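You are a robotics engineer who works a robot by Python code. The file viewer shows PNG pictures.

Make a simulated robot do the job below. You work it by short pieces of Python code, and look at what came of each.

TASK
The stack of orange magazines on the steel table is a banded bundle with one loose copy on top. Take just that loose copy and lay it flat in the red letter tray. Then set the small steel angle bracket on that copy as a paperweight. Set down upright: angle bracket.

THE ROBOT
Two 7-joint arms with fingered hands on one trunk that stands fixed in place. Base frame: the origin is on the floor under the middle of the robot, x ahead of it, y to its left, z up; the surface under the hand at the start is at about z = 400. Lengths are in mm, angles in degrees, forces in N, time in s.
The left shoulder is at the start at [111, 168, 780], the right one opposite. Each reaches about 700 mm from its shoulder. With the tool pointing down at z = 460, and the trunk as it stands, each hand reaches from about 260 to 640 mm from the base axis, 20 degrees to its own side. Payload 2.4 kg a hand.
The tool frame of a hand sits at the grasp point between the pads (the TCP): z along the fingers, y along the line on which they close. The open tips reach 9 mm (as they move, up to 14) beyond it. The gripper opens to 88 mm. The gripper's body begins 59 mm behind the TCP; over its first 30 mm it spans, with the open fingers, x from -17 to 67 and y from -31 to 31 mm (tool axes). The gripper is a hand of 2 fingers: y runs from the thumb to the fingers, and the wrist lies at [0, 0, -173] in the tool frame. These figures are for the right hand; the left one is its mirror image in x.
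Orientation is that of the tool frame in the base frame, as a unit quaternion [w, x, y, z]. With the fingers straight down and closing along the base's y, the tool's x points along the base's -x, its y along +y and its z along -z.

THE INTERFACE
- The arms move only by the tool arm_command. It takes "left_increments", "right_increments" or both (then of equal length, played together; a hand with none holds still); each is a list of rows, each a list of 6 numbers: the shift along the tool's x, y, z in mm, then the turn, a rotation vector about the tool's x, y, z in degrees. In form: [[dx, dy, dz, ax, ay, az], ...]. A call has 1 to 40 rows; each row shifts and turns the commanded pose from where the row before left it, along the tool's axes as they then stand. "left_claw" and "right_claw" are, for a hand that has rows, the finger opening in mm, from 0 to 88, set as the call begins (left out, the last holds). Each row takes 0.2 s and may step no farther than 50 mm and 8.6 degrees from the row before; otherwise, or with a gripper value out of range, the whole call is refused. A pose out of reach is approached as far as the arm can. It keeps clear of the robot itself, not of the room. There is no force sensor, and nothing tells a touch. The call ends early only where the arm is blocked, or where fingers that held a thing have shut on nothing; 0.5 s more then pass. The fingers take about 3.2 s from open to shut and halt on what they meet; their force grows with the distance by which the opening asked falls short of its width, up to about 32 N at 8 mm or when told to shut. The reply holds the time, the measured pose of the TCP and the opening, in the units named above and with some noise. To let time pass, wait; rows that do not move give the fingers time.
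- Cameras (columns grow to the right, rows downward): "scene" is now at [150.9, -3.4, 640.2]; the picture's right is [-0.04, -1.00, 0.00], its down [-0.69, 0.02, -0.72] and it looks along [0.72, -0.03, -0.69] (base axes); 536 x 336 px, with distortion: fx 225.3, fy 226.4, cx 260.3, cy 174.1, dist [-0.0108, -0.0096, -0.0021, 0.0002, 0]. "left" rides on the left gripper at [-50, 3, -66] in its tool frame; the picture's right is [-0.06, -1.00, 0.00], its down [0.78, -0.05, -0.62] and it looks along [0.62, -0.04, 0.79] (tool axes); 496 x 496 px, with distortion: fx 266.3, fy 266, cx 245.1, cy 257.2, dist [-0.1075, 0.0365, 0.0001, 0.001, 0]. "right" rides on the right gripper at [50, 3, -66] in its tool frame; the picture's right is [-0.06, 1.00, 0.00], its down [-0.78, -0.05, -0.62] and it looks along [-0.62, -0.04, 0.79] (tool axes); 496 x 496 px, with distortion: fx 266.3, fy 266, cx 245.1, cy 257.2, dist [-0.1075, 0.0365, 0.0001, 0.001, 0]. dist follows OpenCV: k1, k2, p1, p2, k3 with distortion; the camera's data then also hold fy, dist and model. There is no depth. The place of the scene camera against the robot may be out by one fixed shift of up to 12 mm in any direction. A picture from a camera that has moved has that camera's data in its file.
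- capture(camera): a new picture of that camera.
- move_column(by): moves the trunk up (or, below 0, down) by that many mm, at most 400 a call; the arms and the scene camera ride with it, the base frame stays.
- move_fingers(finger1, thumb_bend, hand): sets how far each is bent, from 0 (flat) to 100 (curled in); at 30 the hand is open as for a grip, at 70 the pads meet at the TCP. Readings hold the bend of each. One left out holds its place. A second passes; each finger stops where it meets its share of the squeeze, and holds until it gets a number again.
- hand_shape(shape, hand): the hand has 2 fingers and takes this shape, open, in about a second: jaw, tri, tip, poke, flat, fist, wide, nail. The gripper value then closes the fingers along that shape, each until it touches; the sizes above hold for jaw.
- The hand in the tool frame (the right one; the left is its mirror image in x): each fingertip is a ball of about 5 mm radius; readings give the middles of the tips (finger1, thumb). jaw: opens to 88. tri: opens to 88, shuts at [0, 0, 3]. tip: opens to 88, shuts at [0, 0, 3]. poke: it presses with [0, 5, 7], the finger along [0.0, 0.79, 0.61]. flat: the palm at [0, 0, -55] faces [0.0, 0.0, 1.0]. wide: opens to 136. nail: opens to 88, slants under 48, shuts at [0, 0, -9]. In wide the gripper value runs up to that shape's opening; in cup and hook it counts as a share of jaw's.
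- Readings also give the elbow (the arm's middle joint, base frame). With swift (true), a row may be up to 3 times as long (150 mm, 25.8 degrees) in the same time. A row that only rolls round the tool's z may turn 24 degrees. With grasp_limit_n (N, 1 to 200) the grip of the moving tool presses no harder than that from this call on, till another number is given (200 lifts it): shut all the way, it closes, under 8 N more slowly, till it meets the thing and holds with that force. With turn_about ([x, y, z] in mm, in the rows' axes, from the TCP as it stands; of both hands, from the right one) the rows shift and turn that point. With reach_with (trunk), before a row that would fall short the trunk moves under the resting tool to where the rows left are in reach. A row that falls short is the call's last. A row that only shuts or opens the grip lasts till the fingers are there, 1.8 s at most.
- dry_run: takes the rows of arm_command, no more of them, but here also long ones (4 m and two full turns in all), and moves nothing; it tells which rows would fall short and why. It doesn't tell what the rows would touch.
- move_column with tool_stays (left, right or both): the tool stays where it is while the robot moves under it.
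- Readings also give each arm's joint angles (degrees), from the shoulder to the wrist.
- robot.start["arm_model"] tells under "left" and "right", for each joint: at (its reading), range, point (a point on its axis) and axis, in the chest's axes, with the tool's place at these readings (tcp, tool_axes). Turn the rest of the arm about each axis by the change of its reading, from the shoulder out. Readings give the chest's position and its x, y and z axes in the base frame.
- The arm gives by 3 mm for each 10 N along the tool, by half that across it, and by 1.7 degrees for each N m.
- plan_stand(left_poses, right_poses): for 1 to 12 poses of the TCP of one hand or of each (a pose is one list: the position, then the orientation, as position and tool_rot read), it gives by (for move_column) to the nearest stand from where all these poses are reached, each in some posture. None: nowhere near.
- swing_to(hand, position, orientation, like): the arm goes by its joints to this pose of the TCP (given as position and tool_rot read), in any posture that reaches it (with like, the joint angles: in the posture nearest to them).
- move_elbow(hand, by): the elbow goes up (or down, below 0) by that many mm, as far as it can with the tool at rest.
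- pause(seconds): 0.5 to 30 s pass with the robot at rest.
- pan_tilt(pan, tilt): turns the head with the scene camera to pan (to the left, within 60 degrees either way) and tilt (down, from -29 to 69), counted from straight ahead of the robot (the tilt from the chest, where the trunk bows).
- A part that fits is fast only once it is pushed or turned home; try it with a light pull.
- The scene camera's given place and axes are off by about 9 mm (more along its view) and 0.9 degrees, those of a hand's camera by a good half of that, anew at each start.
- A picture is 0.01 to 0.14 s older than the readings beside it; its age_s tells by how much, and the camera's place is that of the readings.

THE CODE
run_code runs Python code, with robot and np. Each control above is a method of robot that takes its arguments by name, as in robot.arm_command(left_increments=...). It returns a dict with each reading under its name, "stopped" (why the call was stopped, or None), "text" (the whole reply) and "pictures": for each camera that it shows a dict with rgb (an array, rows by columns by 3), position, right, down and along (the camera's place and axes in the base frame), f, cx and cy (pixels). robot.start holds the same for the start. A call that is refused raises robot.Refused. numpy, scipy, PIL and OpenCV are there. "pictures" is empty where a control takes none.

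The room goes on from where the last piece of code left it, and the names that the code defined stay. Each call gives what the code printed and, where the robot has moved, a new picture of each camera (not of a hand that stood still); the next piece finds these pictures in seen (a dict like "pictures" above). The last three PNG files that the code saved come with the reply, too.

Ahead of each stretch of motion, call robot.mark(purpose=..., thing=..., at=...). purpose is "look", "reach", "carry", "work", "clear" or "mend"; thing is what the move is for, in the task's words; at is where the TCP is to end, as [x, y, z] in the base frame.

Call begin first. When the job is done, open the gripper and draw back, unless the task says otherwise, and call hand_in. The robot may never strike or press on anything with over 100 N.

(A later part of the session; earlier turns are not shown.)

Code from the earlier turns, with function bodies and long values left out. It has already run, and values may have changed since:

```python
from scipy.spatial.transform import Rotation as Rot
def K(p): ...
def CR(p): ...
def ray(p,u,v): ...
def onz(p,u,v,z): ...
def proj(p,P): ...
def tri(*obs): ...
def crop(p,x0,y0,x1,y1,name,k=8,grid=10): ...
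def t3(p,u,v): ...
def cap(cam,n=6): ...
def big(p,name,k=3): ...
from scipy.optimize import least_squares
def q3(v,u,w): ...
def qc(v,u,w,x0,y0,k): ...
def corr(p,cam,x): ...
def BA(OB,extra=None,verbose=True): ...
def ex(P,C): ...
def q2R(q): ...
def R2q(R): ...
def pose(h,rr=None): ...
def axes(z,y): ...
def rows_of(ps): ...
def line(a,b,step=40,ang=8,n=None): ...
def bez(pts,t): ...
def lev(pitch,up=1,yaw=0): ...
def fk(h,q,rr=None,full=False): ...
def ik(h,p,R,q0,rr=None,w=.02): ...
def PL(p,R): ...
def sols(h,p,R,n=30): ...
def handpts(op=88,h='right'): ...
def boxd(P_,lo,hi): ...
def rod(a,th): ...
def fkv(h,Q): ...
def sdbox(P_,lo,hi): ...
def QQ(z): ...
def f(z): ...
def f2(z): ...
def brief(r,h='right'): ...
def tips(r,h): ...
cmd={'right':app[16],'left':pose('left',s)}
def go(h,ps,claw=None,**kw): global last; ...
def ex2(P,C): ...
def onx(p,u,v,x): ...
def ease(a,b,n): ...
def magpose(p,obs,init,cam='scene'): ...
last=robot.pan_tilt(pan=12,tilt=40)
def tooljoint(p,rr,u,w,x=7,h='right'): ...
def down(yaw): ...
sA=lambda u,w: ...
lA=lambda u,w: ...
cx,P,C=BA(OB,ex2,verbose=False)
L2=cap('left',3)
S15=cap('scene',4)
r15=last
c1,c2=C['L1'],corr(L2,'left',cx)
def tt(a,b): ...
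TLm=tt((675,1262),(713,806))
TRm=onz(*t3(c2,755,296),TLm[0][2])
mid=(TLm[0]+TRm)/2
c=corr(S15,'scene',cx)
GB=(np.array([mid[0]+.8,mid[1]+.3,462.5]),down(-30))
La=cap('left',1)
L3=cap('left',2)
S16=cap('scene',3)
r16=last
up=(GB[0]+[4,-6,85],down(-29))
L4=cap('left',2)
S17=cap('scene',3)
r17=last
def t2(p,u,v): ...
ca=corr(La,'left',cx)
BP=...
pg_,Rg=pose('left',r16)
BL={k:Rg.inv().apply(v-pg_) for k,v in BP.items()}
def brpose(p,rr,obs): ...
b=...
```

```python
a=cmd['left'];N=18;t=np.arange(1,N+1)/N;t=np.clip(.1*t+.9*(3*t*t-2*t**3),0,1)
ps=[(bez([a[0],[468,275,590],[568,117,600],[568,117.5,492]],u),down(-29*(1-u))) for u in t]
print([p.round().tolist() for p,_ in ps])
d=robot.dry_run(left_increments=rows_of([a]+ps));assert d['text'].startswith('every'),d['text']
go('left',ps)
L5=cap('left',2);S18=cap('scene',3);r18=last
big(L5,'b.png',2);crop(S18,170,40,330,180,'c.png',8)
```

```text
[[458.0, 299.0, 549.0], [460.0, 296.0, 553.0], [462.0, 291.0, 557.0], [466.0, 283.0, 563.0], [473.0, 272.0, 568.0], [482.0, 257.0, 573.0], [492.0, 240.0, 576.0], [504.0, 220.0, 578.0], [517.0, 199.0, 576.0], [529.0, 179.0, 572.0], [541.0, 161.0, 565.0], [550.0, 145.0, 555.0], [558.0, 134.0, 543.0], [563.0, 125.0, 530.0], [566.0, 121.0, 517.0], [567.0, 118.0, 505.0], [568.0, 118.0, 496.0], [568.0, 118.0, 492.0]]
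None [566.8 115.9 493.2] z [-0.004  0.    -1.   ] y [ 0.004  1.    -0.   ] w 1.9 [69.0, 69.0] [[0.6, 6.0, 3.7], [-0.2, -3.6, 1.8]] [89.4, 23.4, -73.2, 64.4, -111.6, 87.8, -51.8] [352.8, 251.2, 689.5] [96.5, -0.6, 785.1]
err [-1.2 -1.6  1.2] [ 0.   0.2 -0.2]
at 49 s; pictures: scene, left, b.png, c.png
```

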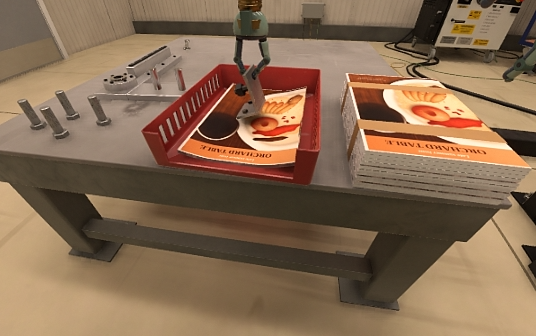

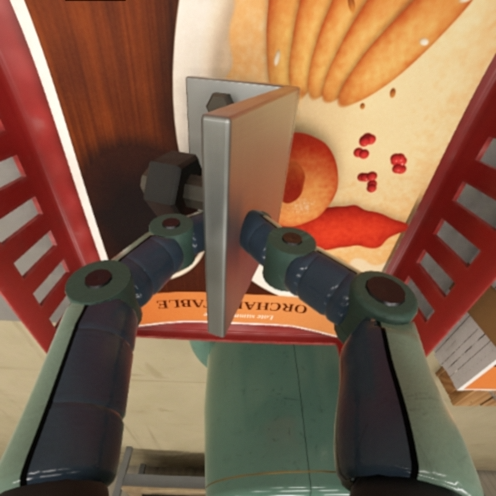

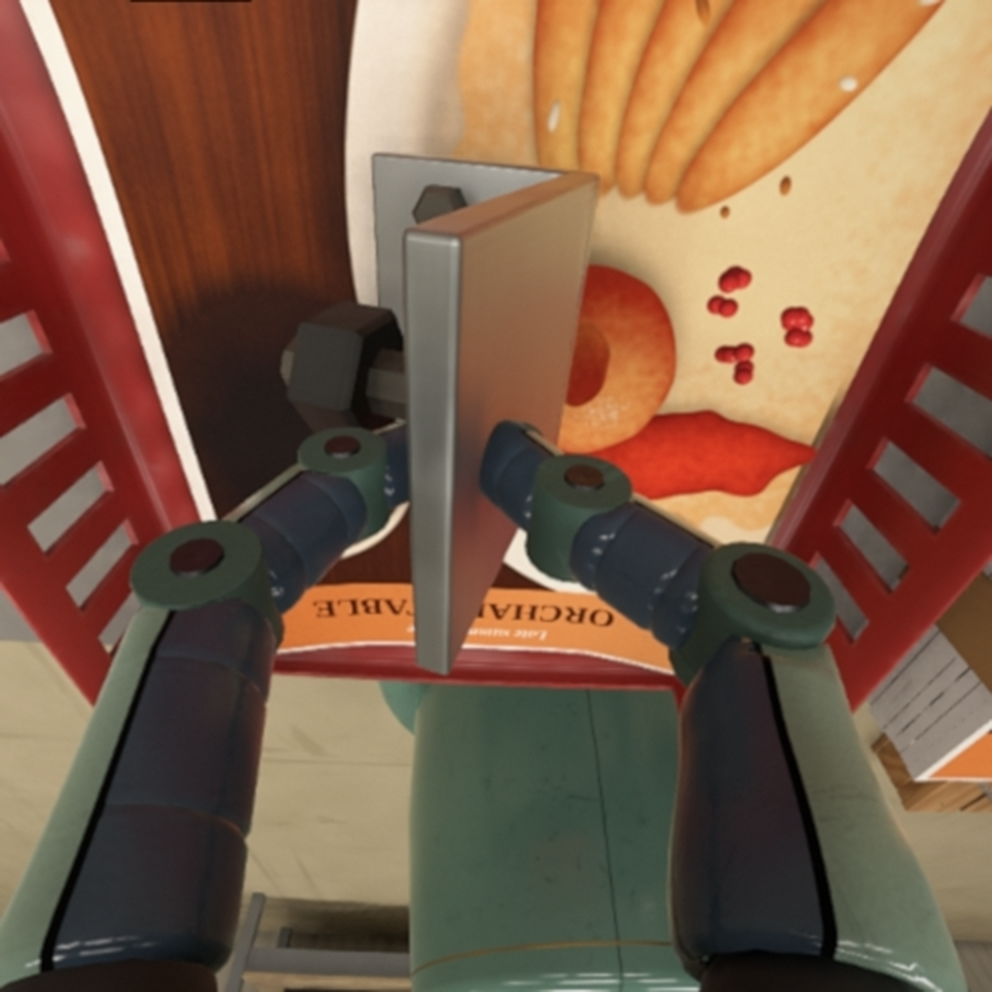

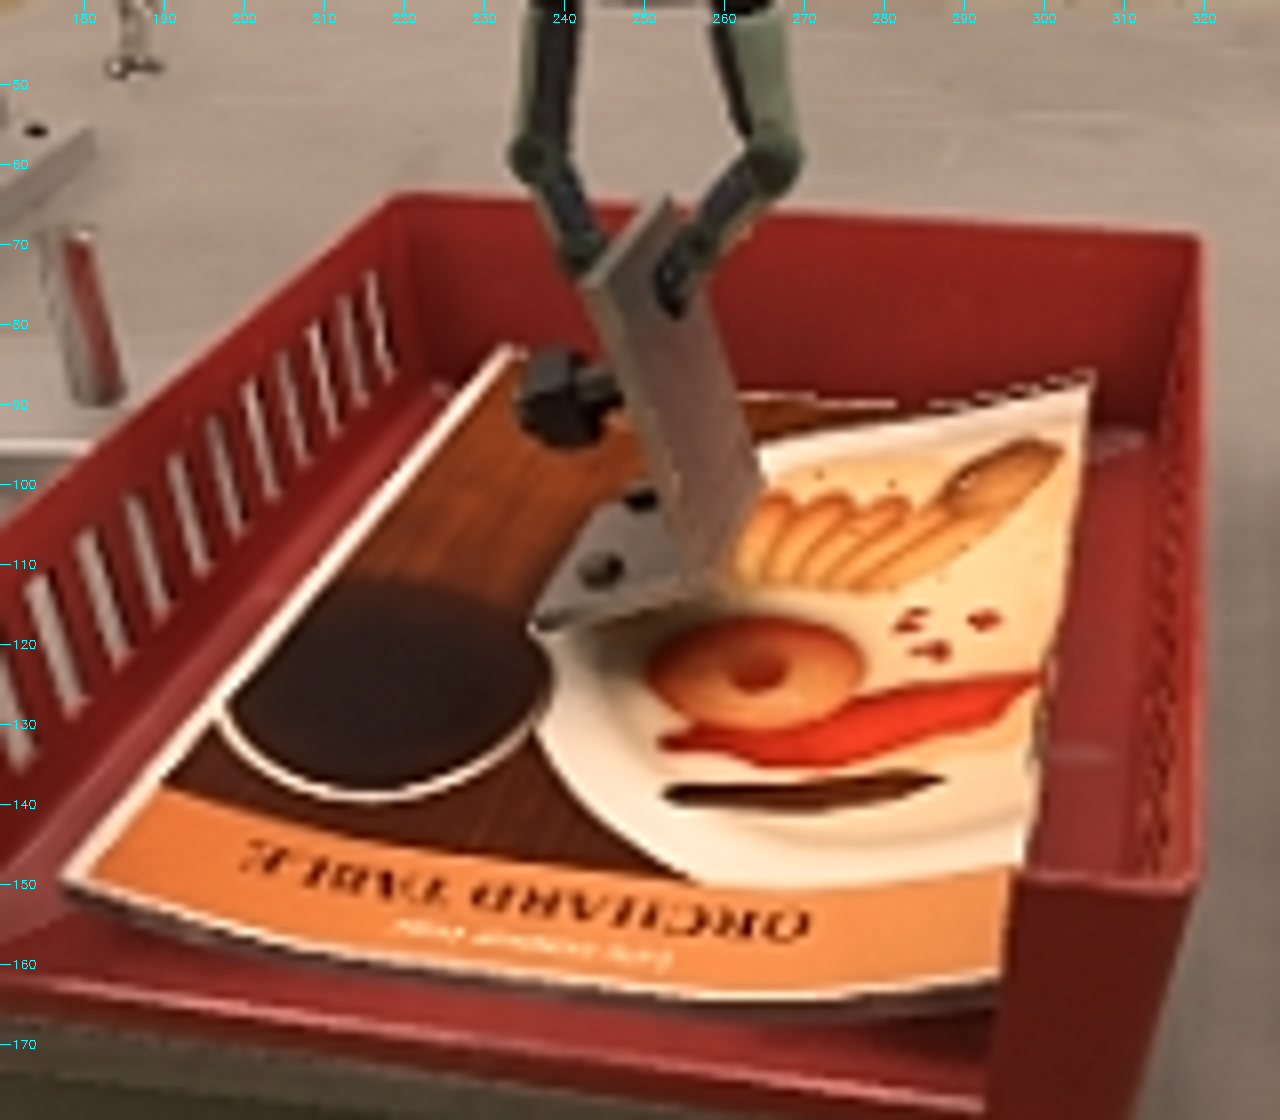

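```python
b=brpose(L5,r18,{'toeN':(373,154),'inN':(564,173),'topNi':(404,231),'topNo':(461,236),'topFi':(417,668),'topFo':(449,676),'heelN':(598,177)})
toe=b[:3]+Rot.from_rotvec(np.radians(b[3:])).apply([0,BL['toeN'][1],BL['toeN'][2]+3]);print(toe)
ty=136.;tz=411.;rad=np.hypot(toe[1],toe[2]);a0=np.arctan2(toe[1],toe[2]);a1=np.arctan2(43,61.7)
ofs=np.array([0,1.2,-1.2])
ps=[]
p0=np.array([568,ty-toe[1],tz+toe[2]])+ofs
ps+=line(cmd['left'],(p0,down(0)),n=3)
for u in np.arange(1,7)/6:
    an=a0+(a1-a0)*u;ps.append((np.array([568,ty-rad*np.sin(an),tz+rad*np.cos(an)-.7])+ofs,down(0)))
print([p.round(1).tolist() for p,_ in ps])
go('left',ps)
L6=cap('left',2);S19=cap('scene',3);r19=last
big(L6,'b.png',2);crop(S19,170,40,330,180,'c.png',8)
```

```text
in tool [-1.   2.5 -3.1 18.  -0.3 -0.4] 1.8
toeN [598.2 139.5 424.6] [ 31.4  23.6 -68.6]
toeF [537.2 139.2 424.6] [-29.6  23.3 -68.6]
heelN [598.4  94.8 439.1] [ 31.6 -21.1 -54.1]
heelF [537.4  94.5 439.1] [-29.4 -21.4 -54.1]
[-1.07994652 23.44436106 68.57424333]
[[568.0, 116.3, 487.5], [568.0, 115.0, 482.9], [568.0, 113.8, 478.4], [568.0, 110.6, 476.5], [568.0, 107.5, 475.2], [568.0, 104.4, 473.7], [568.0, 101.5, 472.2], [568.0, 98.6, 470.4], [568.0, 95.8, 468.6]]
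None [568.4  94.7 471.8] z [-0.002  0.    -1.   ] y [ 0.004  1.    -0.   ] w 3.6 [72.0, 69.0] [[0.3, 4.3, 2.1], [0.7, -6.4, 2.7]] [88.0, 18.7, -74.5, 59.2, -113.0, 84.9, -51.6] [356.2, 231.8, 681.4] [96.0, -0.8, 785.3]
err [ 0.4 -1.1  3.2] [ 0.   0.1 -0.2]
at 51 s; pictures: scene, left, b.png, c.png
```

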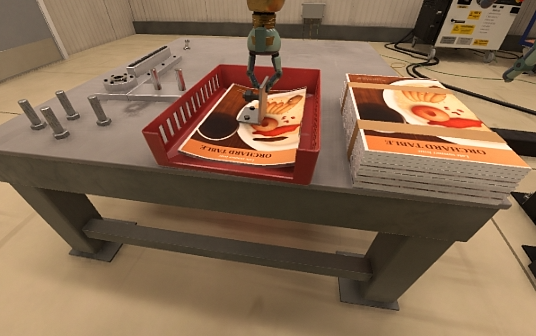

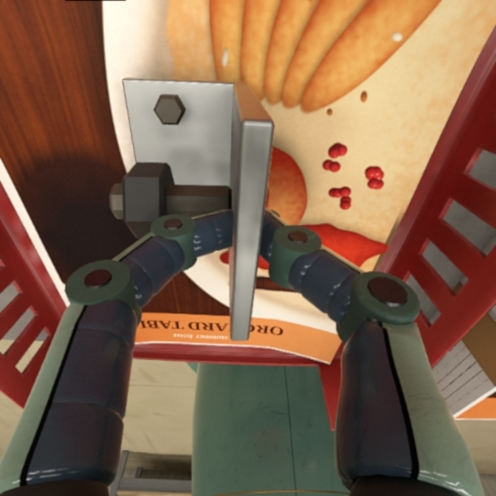

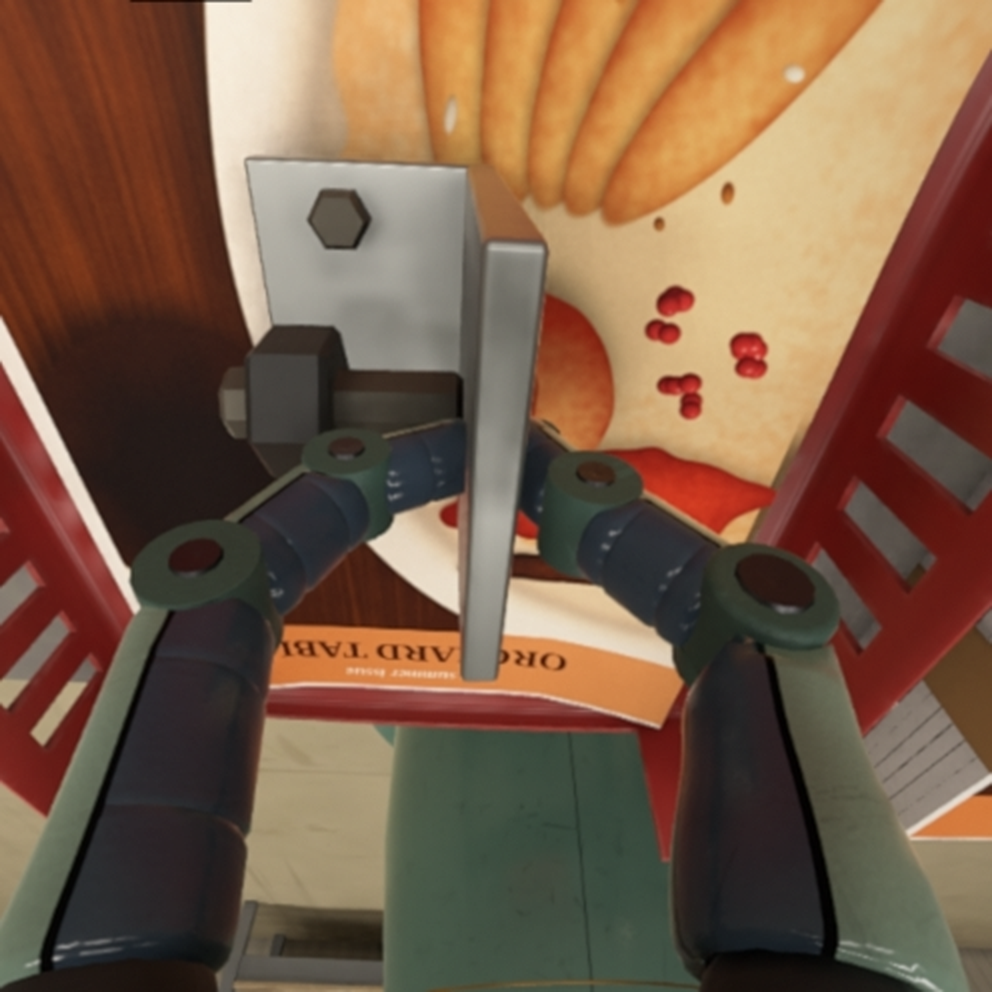

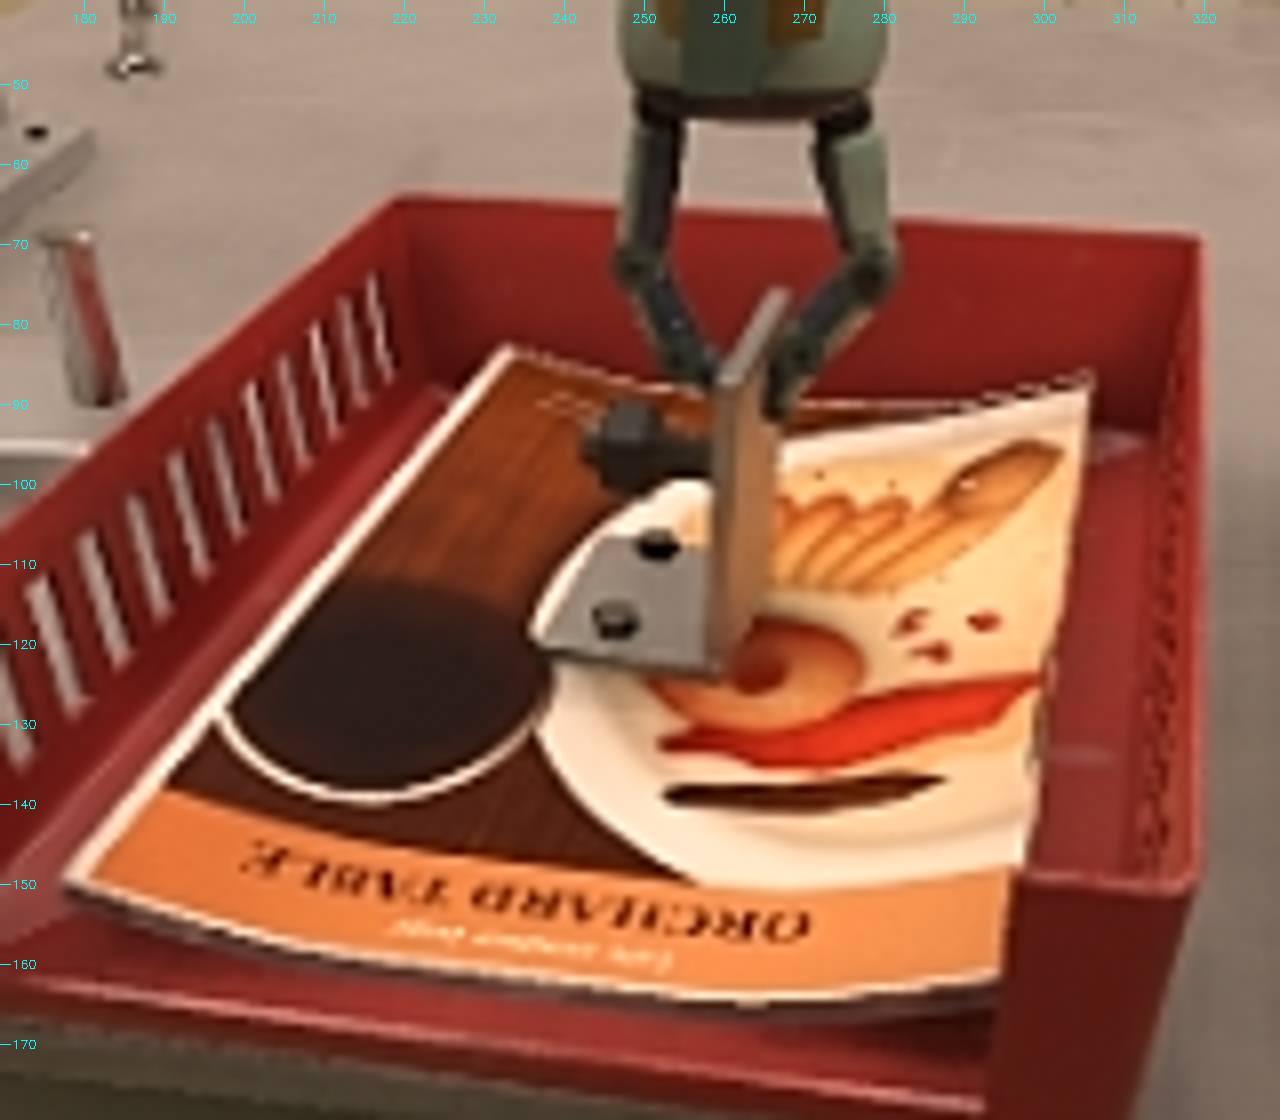

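```python
robot.mark(purpose='clear',thing='angle bracket',at=[500,190,630])
a=cmd['left']
go('left',[(a[0]+[0,0,dz],a[1]) for dz in(1,2,3,3.5,4)],claw=22)
L7=cap('left',1);big(L7,'a.png',2)
assert last['left_gripper_width']>17
a=cmd['left'];N=11;t=np.arange(1,N+1)/N;t=np.clip(.3*t+.7*(3*t*t-2*t**3),0,1)
ps=[(bez([a[0],a[0]+[0,0,70],[562,100,610],[500,190,630]],u),a[1]) for u in t]
d=robot.dry_run(left_increments=rows_of([a]+ps));assert d['text'].startswith('every'),d['text']
go('left',ps,claw=26)
S20=cap('scene',4);L8=cap('left',2)
big(S20,'b.png');crop(S20,170,40,330,180,'c.png',8)
```

```text
None [568.7  95.5 473.5] z [-0.004  0.    -1.   ] y [ 0.004  1.    -0.   ] w 23.1 [60.0, 60.0] [[0.7, 17.6, 3.1], [0.6, -17.3, 3.2]] [88.1, 18.9, -74.5, 59.7, -112.9, 85.1, -51.5] [356.6, 232.8, 682.8] [96.3, -0.8, 785.1]
err [ 0.7 -0.3  0.9] [ 0.   0.2 -0.2]
None [499.5 191.1 633. ] z [-0.002  0.    -1.   ] y [ 0.004  1.    -0.   ] w 26.5 [58.0, 58.0] [[-0.8, 17.8, 3.5], [0.0, -18.7, 3.7]] [100.1, 47.4, -68.1, 96.7, -96.4, 104.1, -43.3] [311.2, 349.2, 747.7] [95.1, -0.2, 785.8]
err [-0.5  1.1  3. ] [ 0.   0.1 -0.2]
at 56 s; pictures: scene, left, a.png, b.png, c.png
```

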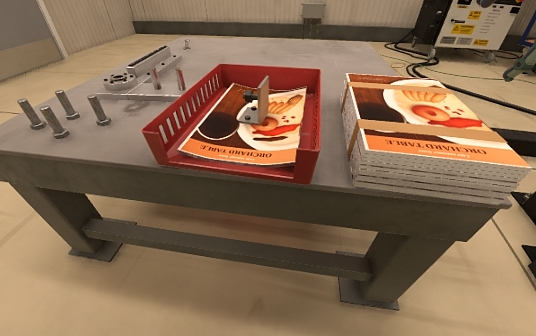

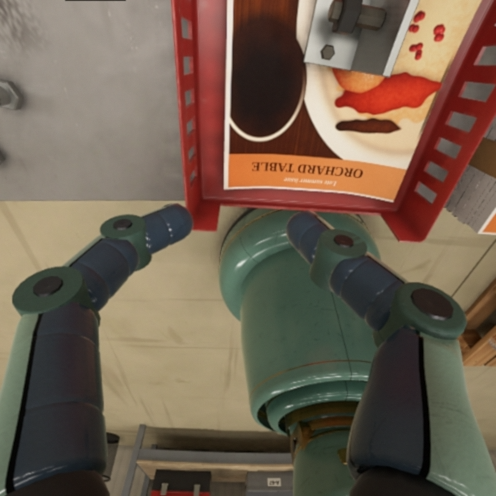

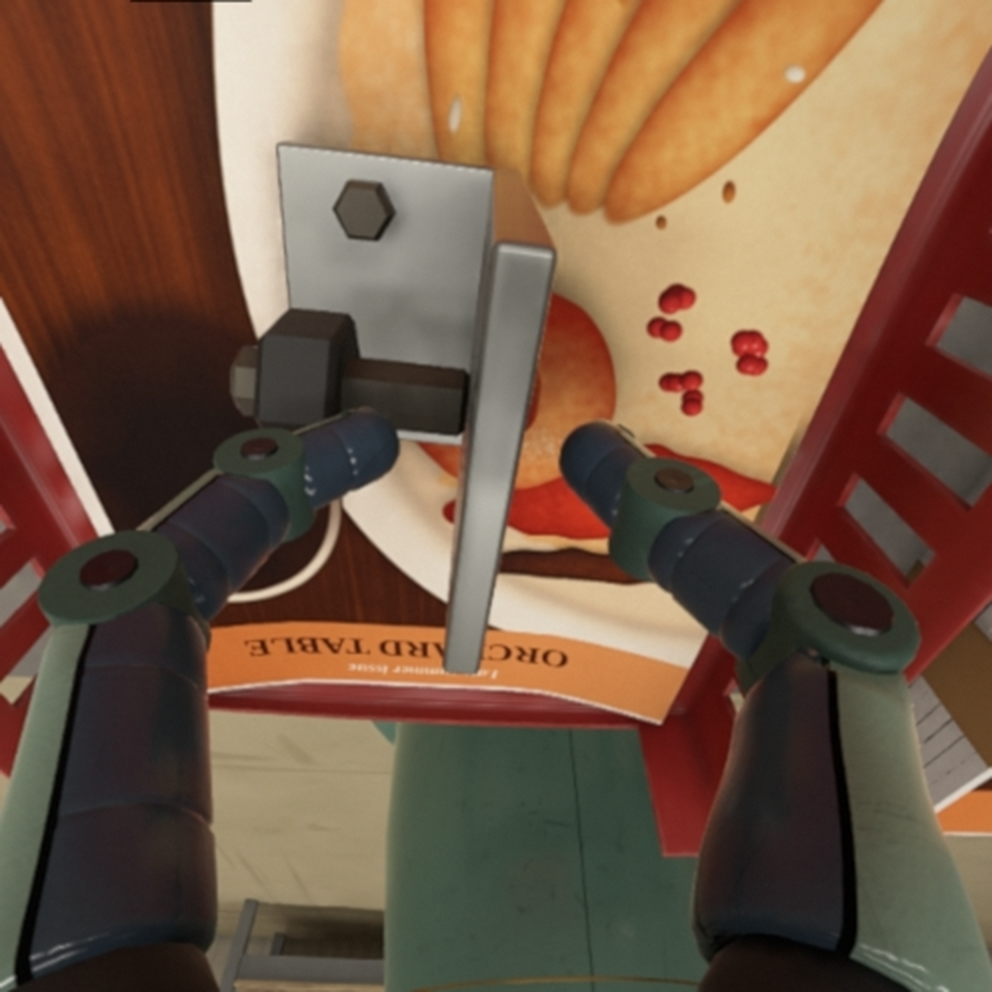

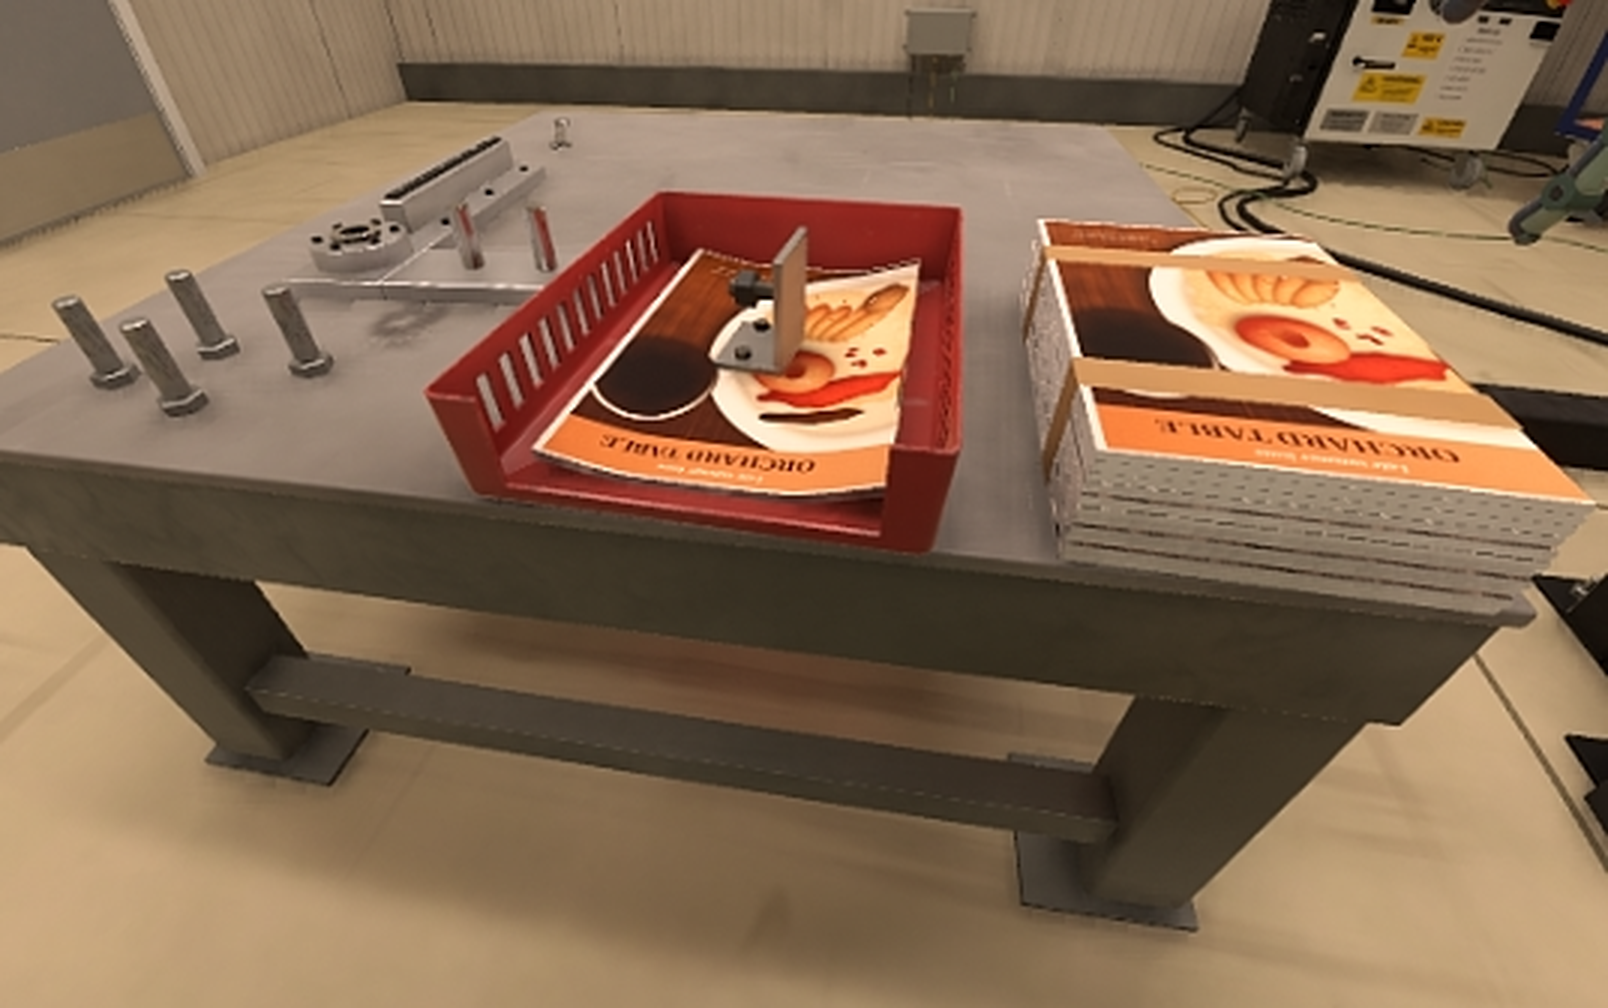

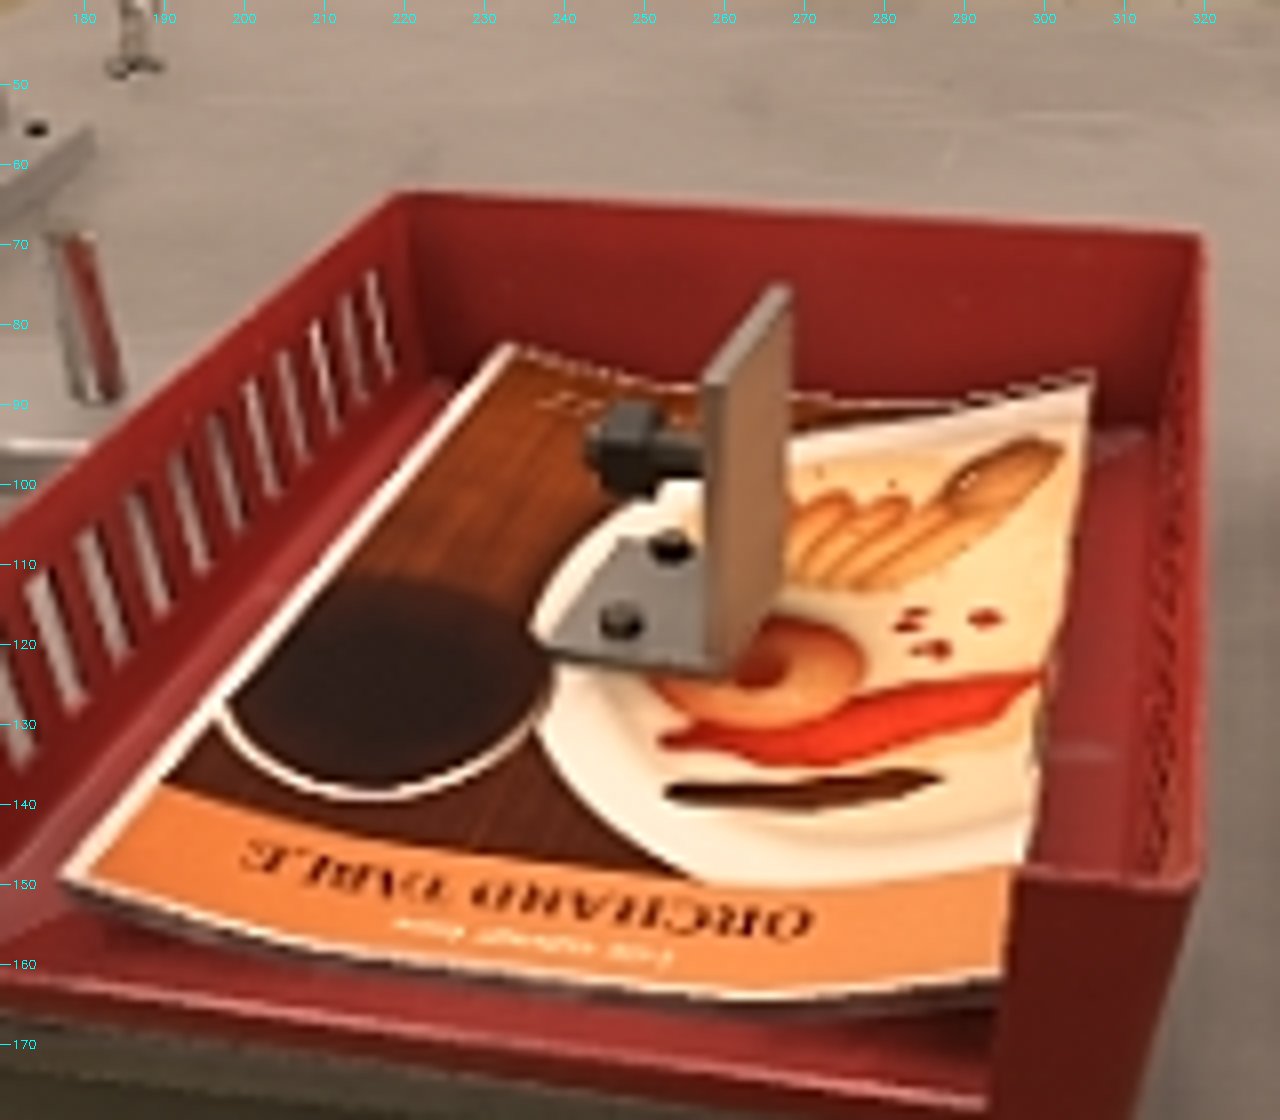

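```python
go('left',[cmd['left']],claw=88)
S21=cap('scene',4)
print(np.abs(S21['rgb'].astype(int)-S20['rgb']).mean(2)[60:180,150:330].mean())
m=magpose(S21,{'mNL':(531,449),'mFL':(697,250),'mFR':(920,259),'donut':(794,371),'bandL':(566,415)},[415,112,410])
crop(S21,130,40,340,195,'c.png',6,0)
```

```text
None [499.6 190.8 633.3] z [-0.004  0.    -1.   ] y [ 0.004  1.    -0.   ] w 88.0 [30.0, 30.0] [[0.6, 48.8, 3.8], [-0.3, -48.8, 2.6]] [100.2, 47.4, -68.1, 96.7, -96.4, 104.2, -43.2] [312.6, 350.4, 747.1] [95.1, -0.2, 785.8]
err [-0.4  0.8  3.3] [ 0.   0.2 -0.2]
0.7417746913580248
near-edge mid [413.4 109.5 411. ] rot [-0.4  0.3  0.3] res 0.8 {'mNL': [413.0, 206.0, 424.0], 'mNR': [414.0, 14.0, 429.0], 'mFL': [724.0, 207.0, 422.0], 'mFR': [722.0, 16.0, 428.0]}
at 57 s; pictures: scene, left, c.png
```

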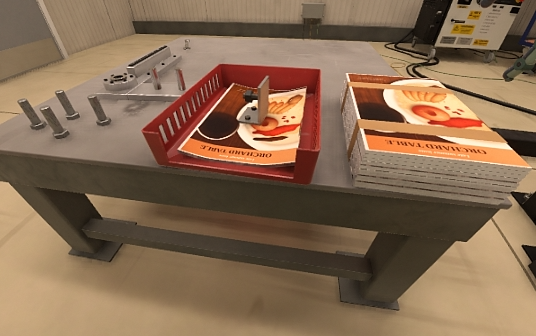

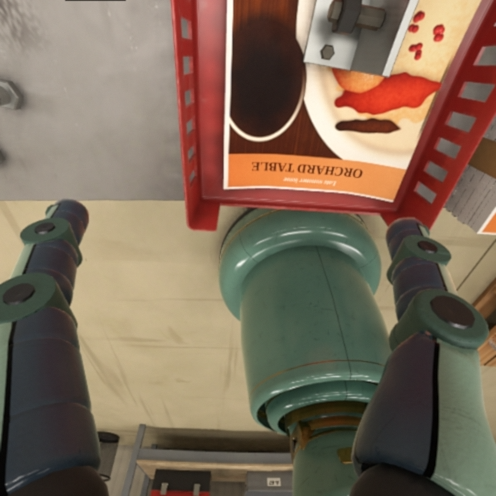

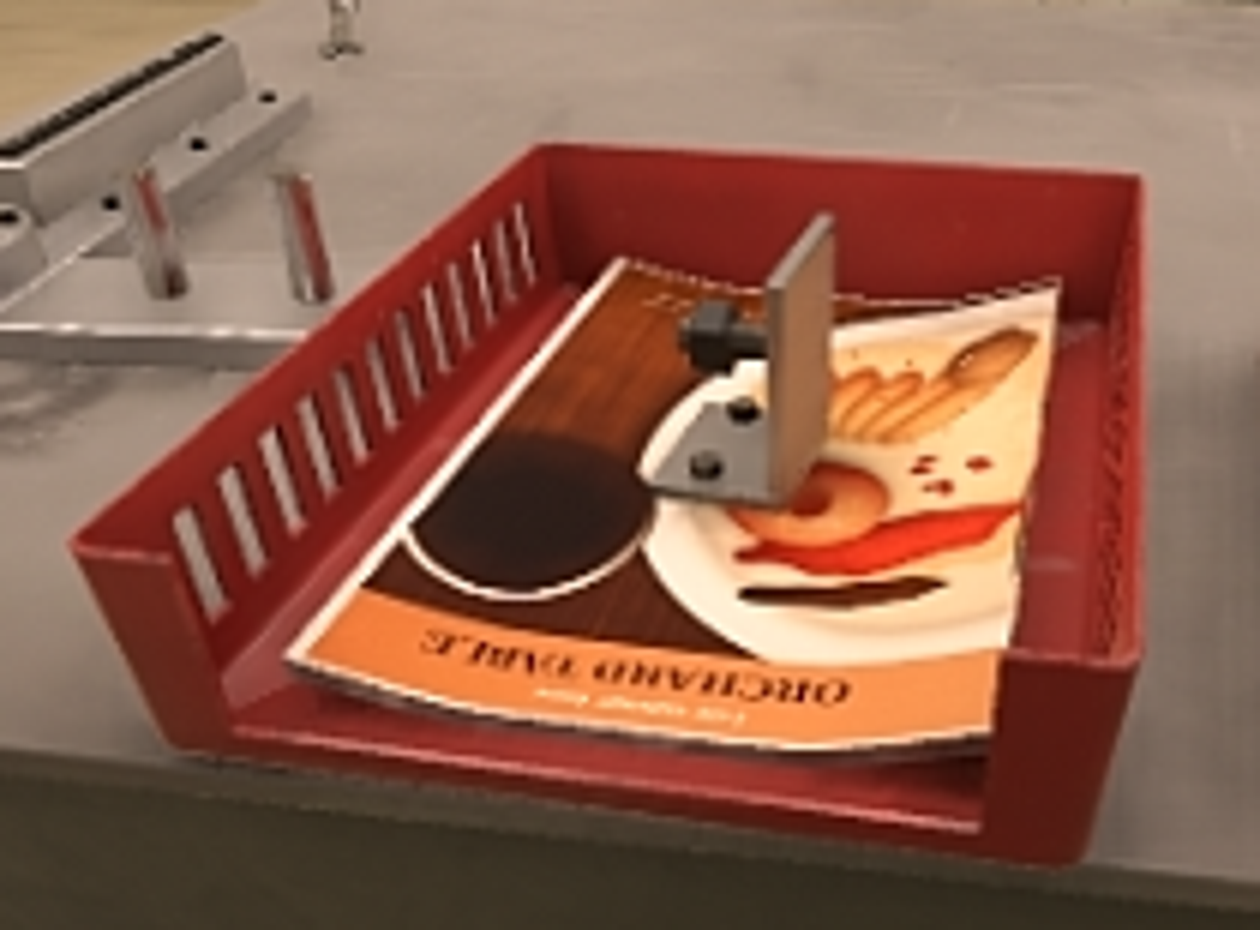

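Request:
hand_in()

```text
Handed in.
```

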